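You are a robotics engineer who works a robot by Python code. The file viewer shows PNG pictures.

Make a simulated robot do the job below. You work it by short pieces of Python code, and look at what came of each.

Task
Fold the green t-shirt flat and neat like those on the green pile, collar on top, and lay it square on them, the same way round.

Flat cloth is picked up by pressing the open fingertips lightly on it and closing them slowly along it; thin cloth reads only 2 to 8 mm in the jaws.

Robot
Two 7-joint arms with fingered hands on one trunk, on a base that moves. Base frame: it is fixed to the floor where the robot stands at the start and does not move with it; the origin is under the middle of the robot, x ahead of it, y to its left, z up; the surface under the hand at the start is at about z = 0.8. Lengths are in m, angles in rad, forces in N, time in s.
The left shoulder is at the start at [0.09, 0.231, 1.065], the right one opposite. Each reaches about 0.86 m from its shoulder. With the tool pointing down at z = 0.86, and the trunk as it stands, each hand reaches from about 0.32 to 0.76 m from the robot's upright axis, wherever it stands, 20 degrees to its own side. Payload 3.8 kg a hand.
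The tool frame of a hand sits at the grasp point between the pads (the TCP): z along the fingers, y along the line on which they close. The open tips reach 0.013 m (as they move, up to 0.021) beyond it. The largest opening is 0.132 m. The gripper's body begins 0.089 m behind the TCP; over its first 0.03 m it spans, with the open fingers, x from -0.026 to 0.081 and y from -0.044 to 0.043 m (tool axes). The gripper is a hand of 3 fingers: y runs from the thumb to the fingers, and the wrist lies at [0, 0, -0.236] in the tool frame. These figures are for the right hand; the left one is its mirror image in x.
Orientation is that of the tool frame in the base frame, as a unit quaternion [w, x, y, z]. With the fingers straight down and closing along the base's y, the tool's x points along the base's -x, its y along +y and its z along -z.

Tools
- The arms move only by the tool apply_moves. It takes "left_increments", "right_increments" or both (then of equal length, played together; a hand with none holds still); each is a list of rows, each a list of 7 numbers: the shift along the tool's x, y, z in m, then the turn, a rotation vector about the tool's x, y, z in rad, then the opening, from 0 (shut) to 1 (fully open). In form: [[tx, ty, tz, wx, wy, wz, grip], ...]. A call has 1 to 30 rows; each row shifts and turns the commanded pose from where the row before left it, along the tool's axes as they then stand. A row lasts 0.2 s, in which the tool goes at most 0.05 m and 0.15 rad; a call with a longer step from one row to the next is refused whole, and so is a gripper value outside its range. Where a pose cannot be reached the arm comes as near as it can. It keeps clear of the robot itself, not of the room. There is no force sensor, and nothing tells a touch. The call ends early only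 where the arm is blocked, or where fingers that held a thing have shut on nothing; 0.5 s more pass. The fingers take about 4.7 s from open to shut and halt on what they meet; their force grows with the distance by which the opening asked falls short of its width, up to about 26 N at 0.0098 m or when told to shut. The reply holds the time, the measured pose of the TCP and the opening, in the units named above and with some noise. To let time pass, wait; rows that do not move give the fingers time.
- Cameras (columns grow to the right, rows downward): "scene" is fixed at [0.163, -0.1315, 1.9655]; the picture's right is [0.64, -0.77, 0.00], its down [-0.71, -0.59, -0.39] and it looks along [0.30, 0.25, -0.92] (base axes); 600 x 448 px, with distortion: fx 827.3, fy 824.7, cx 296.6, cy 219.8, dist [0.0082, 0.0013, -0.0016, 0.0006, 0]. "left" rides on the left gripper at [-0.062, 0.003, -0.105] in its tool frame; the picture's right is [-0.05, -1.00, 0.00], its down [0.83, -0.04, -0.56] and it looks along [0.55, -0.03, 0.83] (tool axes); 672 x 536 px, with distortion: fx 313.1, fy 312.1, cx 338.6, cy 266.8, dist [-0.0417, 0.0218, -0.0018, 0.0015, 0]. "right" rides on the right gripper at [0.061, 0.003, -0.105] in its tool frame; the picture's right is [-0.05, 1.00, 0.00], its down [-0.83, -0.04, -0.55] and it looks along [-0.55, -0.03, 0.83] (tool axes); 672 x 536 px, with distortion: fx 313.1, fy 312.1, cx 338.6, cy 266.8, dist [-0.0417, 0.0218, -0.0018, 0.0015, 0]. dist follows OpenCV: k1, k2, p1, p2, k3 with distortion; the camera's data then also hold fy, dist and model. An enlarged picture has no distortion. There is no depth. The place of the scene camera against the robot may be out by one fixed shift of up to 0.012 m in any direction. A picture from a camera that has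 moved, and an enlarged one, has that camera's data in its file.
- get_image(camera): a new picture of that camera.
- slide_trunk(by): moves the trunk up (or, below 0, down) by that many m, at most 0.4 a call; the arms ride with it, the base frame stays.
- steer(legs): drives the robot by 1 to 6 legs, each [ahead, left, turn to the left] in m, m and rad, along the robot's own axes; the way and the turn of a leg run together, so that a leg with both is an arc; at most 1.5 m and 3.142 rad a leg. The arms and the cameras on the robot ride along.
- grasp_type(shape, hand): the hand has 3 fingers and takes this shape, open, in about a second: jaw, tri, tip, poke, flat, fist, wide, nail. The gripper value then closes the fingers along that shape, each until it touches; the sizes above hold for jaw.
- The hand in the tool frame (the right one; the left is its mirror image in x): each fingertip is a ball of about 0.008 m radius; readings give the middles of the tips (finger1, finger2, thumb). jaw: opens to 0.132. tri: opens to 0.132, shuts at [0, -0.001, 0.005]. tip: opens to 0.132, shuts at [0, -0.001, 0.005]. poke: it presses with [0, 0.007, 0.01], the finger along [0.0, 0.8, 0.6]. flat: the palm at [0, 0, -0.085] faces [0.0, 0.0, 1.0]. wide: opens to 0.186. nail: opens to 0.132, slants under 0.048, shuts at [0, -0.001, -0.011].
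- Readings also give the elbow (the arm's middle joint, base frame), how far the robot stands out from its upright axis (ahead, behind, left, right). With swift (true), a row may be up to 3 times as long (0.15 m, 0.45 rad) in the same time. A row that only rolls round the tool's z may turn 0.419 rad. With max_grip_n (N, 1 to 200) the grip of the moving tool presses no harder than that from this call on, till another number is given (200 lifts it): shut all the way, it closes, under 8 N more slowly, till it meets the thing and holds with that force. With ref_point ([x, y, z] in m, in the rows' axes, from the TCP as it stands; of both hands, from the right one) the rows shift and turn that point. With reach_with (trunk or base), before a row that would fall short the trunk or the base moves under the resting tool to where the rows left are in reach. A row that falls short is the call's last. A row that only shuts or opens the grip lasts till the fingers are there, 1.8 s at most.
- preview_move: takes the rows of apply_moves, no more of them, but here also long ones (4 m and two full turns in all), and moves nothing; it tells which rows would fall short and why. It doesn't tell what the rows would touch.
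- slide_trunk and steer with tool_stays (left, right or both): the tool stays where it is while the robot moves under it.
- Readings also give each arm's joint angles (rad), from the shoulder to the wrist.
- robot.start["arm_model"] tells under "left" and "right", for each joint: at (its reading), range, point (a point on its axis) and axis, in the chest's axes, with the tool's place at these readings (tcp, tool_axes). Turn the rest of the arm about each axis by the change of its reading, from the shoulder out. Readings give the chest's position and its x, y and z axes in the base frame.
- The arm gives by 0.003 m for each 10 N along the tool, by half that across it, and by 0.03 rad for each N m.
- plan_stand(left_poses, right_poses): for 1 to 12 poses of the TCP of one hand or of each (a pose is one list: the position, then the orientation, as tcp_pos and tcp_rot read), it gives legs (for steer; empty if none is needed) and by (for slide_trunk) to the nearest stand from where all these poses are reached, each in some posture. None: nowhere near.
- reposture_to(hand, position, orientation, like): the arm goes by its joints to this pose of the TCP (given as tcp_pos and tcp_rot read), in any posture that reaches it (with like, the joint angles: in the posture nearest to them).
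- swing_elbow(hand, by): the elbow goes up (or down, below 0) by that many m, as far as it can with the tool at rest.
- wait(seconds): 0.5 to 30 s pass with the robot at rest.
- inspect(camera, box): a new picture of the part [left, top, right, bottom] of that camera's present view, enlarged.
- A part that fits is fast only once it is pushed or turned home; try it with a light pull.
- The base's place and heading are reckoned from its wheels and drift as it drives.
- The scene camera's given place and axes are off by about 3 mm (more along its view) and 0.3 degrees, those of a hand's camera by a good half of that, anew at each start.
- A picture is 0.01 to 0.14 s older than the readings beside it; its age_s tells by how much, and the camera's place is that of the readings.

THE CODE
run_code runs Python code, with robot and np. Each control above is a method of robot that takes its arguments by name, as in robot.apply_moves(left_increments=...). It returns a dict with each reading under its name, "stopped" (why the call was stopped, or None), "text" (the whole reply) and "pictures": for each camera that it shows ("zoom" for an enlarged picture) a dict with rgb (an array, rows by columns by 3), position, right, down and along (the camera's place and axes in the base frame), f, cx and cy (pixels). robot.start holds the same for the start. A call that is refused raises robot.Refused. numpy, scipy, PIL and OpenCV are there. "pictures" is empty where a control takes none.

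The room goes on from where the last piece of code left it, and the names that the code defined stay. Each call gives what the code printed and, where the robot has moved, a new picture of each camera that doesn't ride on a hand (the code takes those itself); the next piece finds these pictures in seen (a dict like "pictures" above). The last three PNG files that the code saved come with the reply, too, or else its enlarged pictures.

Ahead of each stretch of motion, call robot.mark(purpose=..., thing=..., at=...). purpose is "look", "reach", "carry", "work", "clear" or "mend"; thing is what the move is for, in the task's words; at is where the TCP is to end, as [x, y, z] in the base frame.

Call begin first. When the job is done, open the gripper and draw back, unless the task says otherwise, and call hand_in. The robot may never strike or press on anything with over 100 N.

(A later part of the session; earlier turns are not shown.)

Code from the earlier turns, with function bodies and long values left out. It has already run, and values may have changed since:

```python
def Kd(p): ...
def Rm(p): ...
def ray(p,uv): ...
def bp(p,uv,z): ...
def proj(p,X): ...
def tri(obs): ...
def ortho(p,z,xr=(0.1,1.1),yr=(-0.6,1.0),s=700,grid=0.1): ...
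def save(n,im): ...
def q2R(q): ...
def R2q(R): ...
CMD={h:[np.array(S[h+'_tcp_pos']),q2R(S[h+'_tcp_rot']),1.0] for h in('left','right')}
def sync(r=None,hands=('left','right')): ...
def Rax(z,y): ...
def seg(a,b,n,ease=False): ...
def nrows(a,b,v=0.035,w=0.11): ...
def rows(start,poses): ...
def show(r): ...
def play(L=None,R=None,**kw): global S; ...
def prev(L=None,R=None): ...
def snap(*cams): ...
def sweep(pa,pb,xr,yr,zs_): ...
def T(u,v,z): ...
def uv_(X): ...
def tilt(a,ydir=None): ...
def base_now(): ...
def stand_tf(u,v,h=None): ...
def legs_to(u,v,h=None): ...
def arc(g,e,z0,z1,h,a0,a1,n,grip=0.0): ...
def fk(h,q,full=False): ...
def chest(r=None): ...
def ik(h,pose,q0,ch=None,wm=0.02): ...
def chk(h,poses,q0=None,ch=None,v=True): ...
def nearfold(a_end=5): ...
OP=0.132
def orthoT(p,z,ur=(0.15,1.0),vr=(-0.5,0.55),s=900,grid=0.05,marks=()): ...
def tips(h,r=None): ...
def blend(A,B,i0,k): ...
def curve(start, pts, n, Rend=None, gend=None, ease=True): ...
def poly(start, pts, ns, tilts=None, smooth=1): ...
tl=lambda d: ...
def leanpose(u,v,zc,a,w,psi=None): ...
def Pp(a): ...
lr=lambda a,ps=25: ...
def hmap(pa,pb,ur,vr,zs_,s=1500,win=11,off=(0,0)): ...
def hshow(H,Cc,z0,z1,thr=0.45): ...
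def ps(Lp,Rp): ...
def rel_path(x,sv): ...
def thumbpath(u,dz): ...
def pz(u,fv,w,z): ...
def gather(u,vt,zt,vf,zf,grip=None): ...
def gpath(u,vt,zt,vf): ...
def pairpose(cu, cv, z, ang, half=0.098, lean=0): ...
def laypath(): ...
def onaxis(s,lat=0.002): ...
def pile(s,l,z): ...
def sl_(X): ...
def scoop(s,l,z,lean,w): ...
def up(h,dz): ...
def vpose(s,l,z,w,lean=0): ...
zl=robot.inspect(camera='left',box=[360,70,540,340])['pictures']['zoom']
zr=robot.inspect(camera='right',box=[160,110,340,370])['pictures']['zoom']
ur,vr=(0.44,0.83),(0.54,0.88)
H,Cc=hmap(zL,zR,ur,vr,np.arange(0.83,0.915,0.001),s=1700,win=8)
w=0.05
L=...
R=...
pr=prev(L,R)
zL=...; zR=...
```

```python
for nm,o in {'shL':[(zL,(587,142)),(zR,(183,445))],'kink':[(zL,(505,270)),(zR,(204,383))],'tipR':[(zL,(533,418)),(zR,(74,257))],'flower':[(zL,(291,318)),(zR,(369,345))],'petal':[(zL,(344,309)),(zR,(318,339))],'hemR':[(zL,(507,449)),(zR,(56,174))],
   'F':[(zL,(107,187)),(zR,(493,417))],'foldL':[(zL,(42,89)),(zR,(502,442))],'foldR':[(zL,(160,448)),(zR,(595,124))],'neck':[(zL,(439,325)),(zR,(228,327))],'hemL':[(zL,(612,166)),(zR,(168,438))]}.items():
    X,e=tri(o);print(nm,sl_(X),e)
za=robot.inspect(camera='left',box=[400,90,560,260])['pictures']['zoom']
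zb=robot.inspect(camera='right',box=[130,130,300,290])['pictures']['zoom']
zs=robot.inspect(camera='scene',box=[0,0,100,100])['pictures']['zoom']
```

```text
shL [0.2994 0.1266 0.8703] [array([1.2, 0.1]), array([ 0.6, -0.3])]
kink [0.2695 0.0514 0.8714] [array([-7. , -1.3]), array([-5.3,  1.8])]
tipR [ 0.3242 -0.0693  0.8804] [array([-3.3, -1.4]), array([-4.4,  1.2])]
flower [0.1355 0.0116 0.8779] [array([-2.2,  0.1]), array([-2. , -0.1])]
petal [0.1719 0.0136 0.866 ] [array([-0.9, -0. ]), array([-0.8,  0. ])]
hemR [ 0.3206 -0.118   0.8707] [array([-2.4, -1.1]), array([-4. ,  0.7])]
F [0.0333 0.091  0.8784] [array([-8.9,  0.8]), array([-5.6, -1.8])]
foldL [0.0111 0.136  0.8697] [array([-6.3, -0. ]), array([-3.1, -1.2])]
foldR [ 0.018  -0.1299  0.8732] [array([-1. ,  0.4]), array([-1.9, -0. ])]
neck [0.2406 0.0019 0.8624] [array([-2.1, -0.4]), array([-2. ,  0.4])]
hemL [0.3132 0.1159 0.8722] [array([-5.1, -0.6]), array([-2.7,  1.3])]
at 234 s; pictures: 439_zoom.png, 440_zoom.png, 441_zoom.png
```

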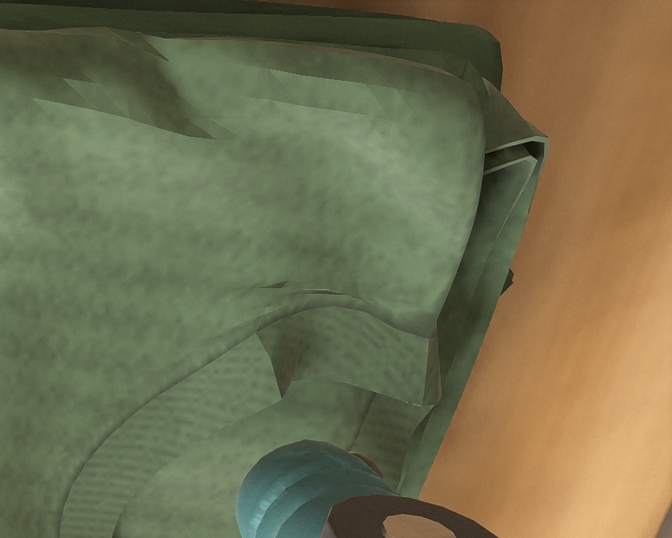

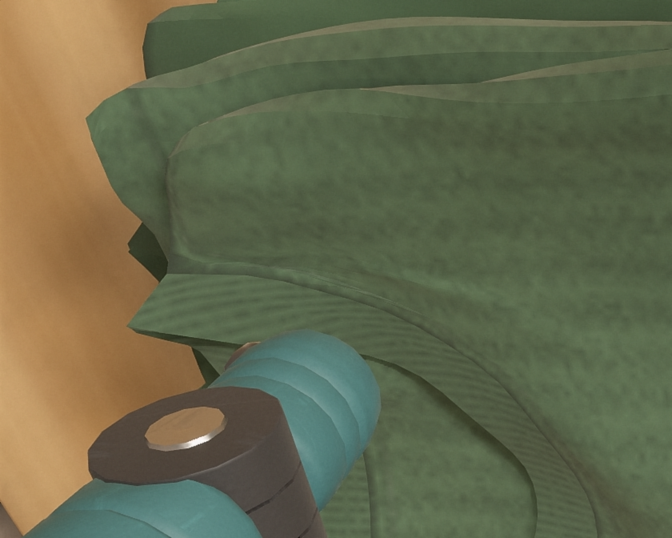

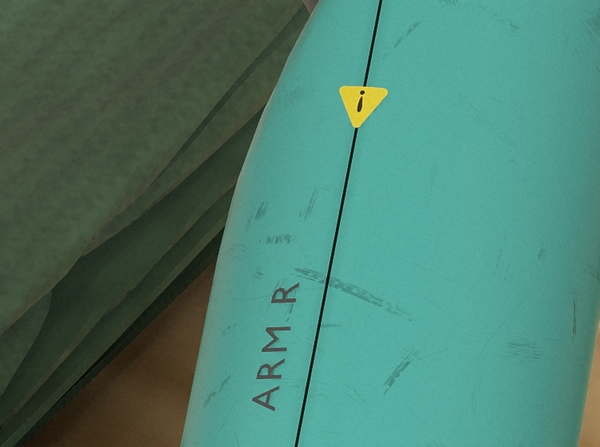

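```python
w=0.08
robot.mark(purpose='work',thing='folded green t-shirt, pat the fold flat',at=pile(0.085,0.04,0.864).tolist())
def pat(h,l1,l2):
    P_=curve(CMD[h],[pile(0.085,l1,0.96),pile(0.085,l1,0.895)],7,vpose(0,0,0,w)[1],w/OP)
    P_+=poly(P_[-1],[vpose(0.083,l1,0.864,w),vpose(0.083,l1,0.864,w),vpose(0.083,l1,0.90,w)],[4,2,3],smooth=0)
    P_+=curve(P_[-1],[pile(0.082,(l1+l2)/2,0.915),pile(0.08,l2,0.895)],4,ease=False)
    P_+=poly(P_[-1],[vpose(0.078,l2,0.862,w),vpose(0.078,l2,0.862,w),vpose(0.078,l2,0.90,w)],[4,2,3],smooth=0)
    return P_
L=pat('left',0.04,0.105);R=pat('right',-0.085,-0.085)
R=R[:16]+curve(R[15],[pile(0.09,-0.1,0.95),pile(0.12,-0.115,0.97)],len(L)-16)
pr=prev(L,R)
if 'every row' in pr['text']:
    r=play(L,R);print(r['stands out'],uv_(np.array(r['left_elbow'])))
    robot.mark(purpose='clear',thing='folded green t-shirt',at=pile(0.17,0.085,1.05).tolist())
    hl=vpose(0.17,0.085,1.05,0.132);hr=vpose(0.17,-0.12,1.05,0.132)
    L=curve(CMD['left'],[pile(0.09,0.1,1.0),hl[0]],10,hl[1],hl[2]);R=curve(CMD['right'],[pile(0.14,-0.12,1.02),hr[0]],10,hr[1],hr[2])
    r=play(L,R)
    Pp_=snap('left','right')
    zL=robot.inspect(camera='left',box=[120,40,540,340])['pictures']['zoom']
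    zR=robot.inspect(camera='right',box=[160,90,550,380])['pictures']['zoom']
    save('a.png',np.hstack([zL['rgb'],zR['rgb']]))
    save('c.png',np.hstack([orthoT(Pp_['left'],0.866,(0.42,0.85),(0.52,0.90),1500),orthoT(Pp_['right'],0.866,(0.42,0.85),(0.52,0.90),1500)]))
```

```text
every row is in reach
left fingertips at the last pose, as now bent (base frame): [[0.338, 0.911, 0.895], [0.34, 0.887, 0.895], [0.446, 0.909, 0.896]]
right fingertips at the last pose, as now bent (base frame): [[0.404, 0.671, 0.965], [0.401, 0.695, 0.965], [0.508, 0.693, 0.966]]
t 240.2 stopped None
left [0.3916, 0.9035, 0.9005] err [ 0.0007 -0.0001  0.0005] [-0.     0.003 -0.002] open 0.0809 q [2.016, 1.271, -1.984, 1.719, -1.272, 1.101, 0.4] elb [0.1261, 0.958, 1.2632]
right [0.4547, 0.6877, 0.97] err [ 0.0013 -0.0009  0.    ] [ 0.    -0.003 -0.002] open 0.0802 q [1.97, 0.436, -1.382, 1.365, 1.738, -1.518, -1.491] elb [0.478, 0.39, 1.217]
[0.57, 0.28, 0.53, 0.3] [0.3018 0.9179 1.2632]
t 242.7 stopped None
left [0.4847, 0.8927, 1.0503] err [0.0003 0.0003 0.0003] [-0.004  0.001 -0.002] open 0.1316 q [2.192, 1.042, -1.866, 1.241, -1.056, 1.468, 0.225] elb [0.1869, 0.9058, 1.3039]
right [0.5045, 0.6882, 1.0498] err [ 0.0008 -0.0001 -0.0002] [ 0.    -0.003 -0.003] open 0.1319 q [2.077, 0.447, -1.326, 1.129, 1.81, -1.662, -1.691] elb [0.469, 0.3929, 1.2522]
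at 243 s; pictures: scene, a.png, c.png
```

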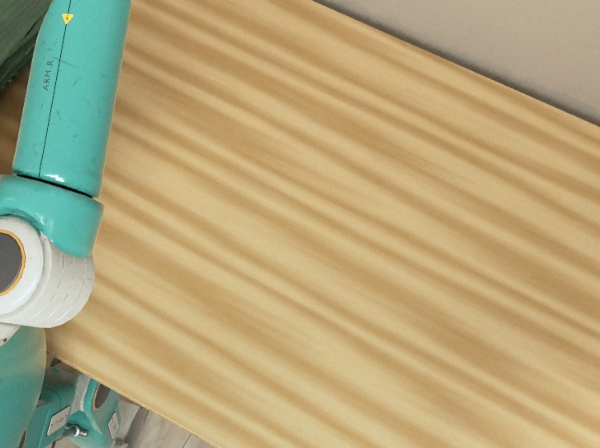

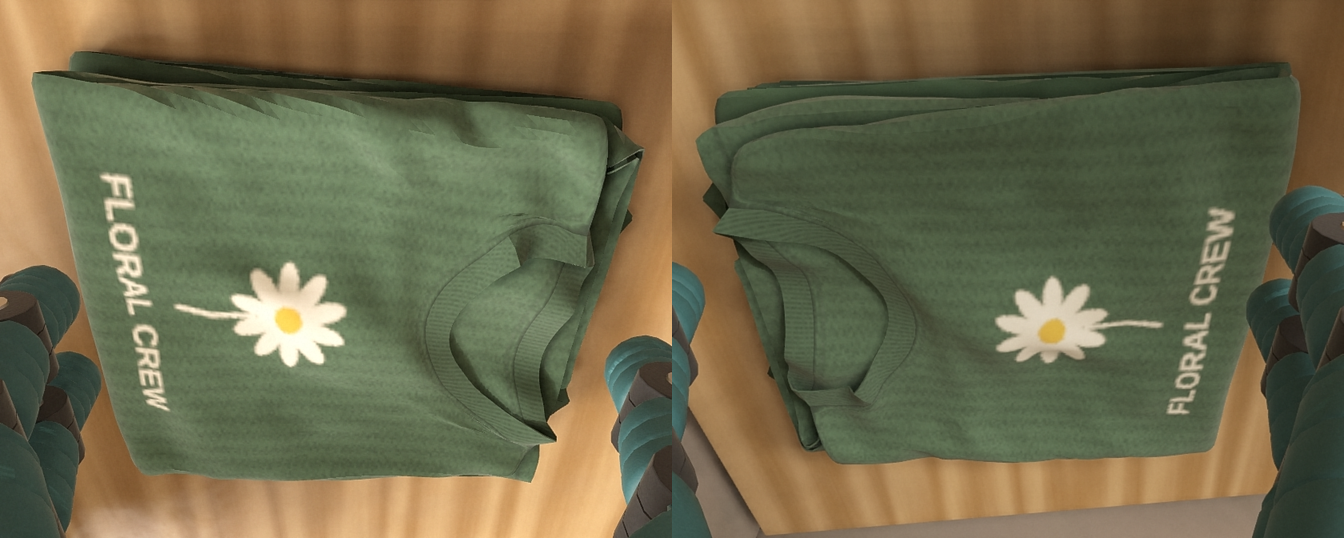

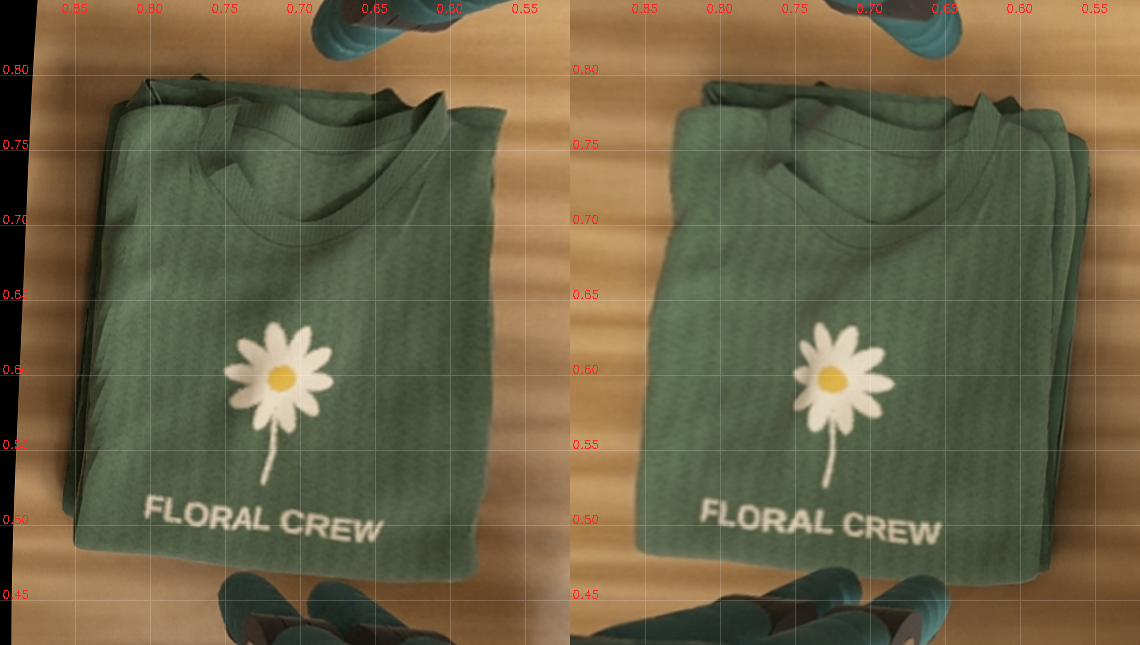

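```python
Q={}
for nm,o in {'shL':[(zL,(604,118)),(zR,(166,461))],'tipR':[(zL,(556,440)),(zR,(42,232))],'flower':[(zL,(288,320)),(zR,(380,331))],'petal':[(zL,(346,311)),(zR,(323,324))],'hemR':[(zL,(531,481)),(zR,(24,142))],
   'F':[(zL,(100,175)),(zR,(515,414))],'W':[(zL,(169,411)),(zR,(538,209))],'stem':[(zL,(175,307)),(zR,(490,325))],'foldL':[(zL,(33,73)),(zR,(541,450))],'foldR':[(zL,(142,471)),(zR,(626,80))],'neck':[(zL,(450,335)),(zR,(214,315))],'hemL':[(zL,(643,150)),(zR,(140,449))]}.items():
    X,e=tri(o);Q[nm]=sl_(X);print(nm,Q[nm],'above pile',round(X[2]-0.835,3),e)
print('pile corners now',[sl_(bp(p,uv,z)).tolist() for p,uv,z in [(zL,(621,108),0.828),(zR,(45,97),0.835),(zL,(74,53),0.808),(zR,(618,66),0.83)]])
d=Q['foldL']-Q['foldR'];print('fold width',np.linalg.norm(d[:2]),'angle to pile',np.degrees(np.arctan2(-d[0],d[1])))
c=(Q['hemL']+Q['hemR'])/2-(Q['foldL']+Q['foldR'])/2;print('length',np.linalg.norm(c[:2]),'axis angle',np.degrees(np.arctan2(c[1],c[0])),'centre',(Q['hemL']+Q['hemR']+Q['foldL']+Q['foldR'])/4)
```

```text
shL [0.2951 0.1302 0.8722] above pile 0.037 [array([-0.9, -0.1]), array([-0.5,  0.2])]
tipR [ 0.3227 -0.0681  0.8833] above pile 0.048 [array([-2. , -0.6]), array([-2.6,  0.6])]
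flower [0.1336 0.012  0.8771] above pile 0.042 [array([-2.,  0.]), array([-2., -0.])]
petal [0.1695 0.0139 0.8637] above pile 0.029 [array([-1.8, -0.1]), array([-1.7,  0.1])]
hemR [ 0.3191 -0.115   0.8765] above pile 0.041 [array([-1.6, -0.5]), array([-2.5,  0.4])]
F [0.0352 0.0902 0.8753] above pile 0.04 [array([-2.7,  0.1]), array([-1.9, -0.5])]
W [ 0.0478 -0.0646  0.8748] above pile 0.04 [array([-1.9,  0.4]), array([-2.5, -0.2])]
stem [0.0625 0.0144 0.8718] above pile 0.037 [array([-2.4,  0.2]), array([-2.3, -0.3])]
foldL [0.0082 0.1343 0.8692] above pile 0.034 [array([-7.5, -0.2]), array([-4.4, -1.3])]
foldR [ 0.0155 -0.1281  0.8703] above pile 0.035 [array([-2.1,  0.6]), array([-3.5, -0.1])]
neck [0.2391 0.0017 0.8662] above pile 0.031 [array([-0.7, -0.1]), array([-0.7,  0.1])]
hemL [0.3158 0.1171 0.873 ] above pile 0.038 [array([-8.4, -0.7]), array([-5.2,  2.1])]
pile corners now [[0.3235, 0.1331, 0.828], [0.3195, -0.129, 0.835], [0.0053, 0.1429, 0.808], [-0.0016, -0.1278, 0.83]]
fold width 0.26250152380510094 angle to pile 1.5935645401889025
length 0.30560687574071366 axis angle -0.3843409235954943 centre [0.16465  0.002075 0.87225 ]
at 243 s; pictures: none, as the robot has not moved
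```

Request:
hand_in()

```text
Handed in.
```

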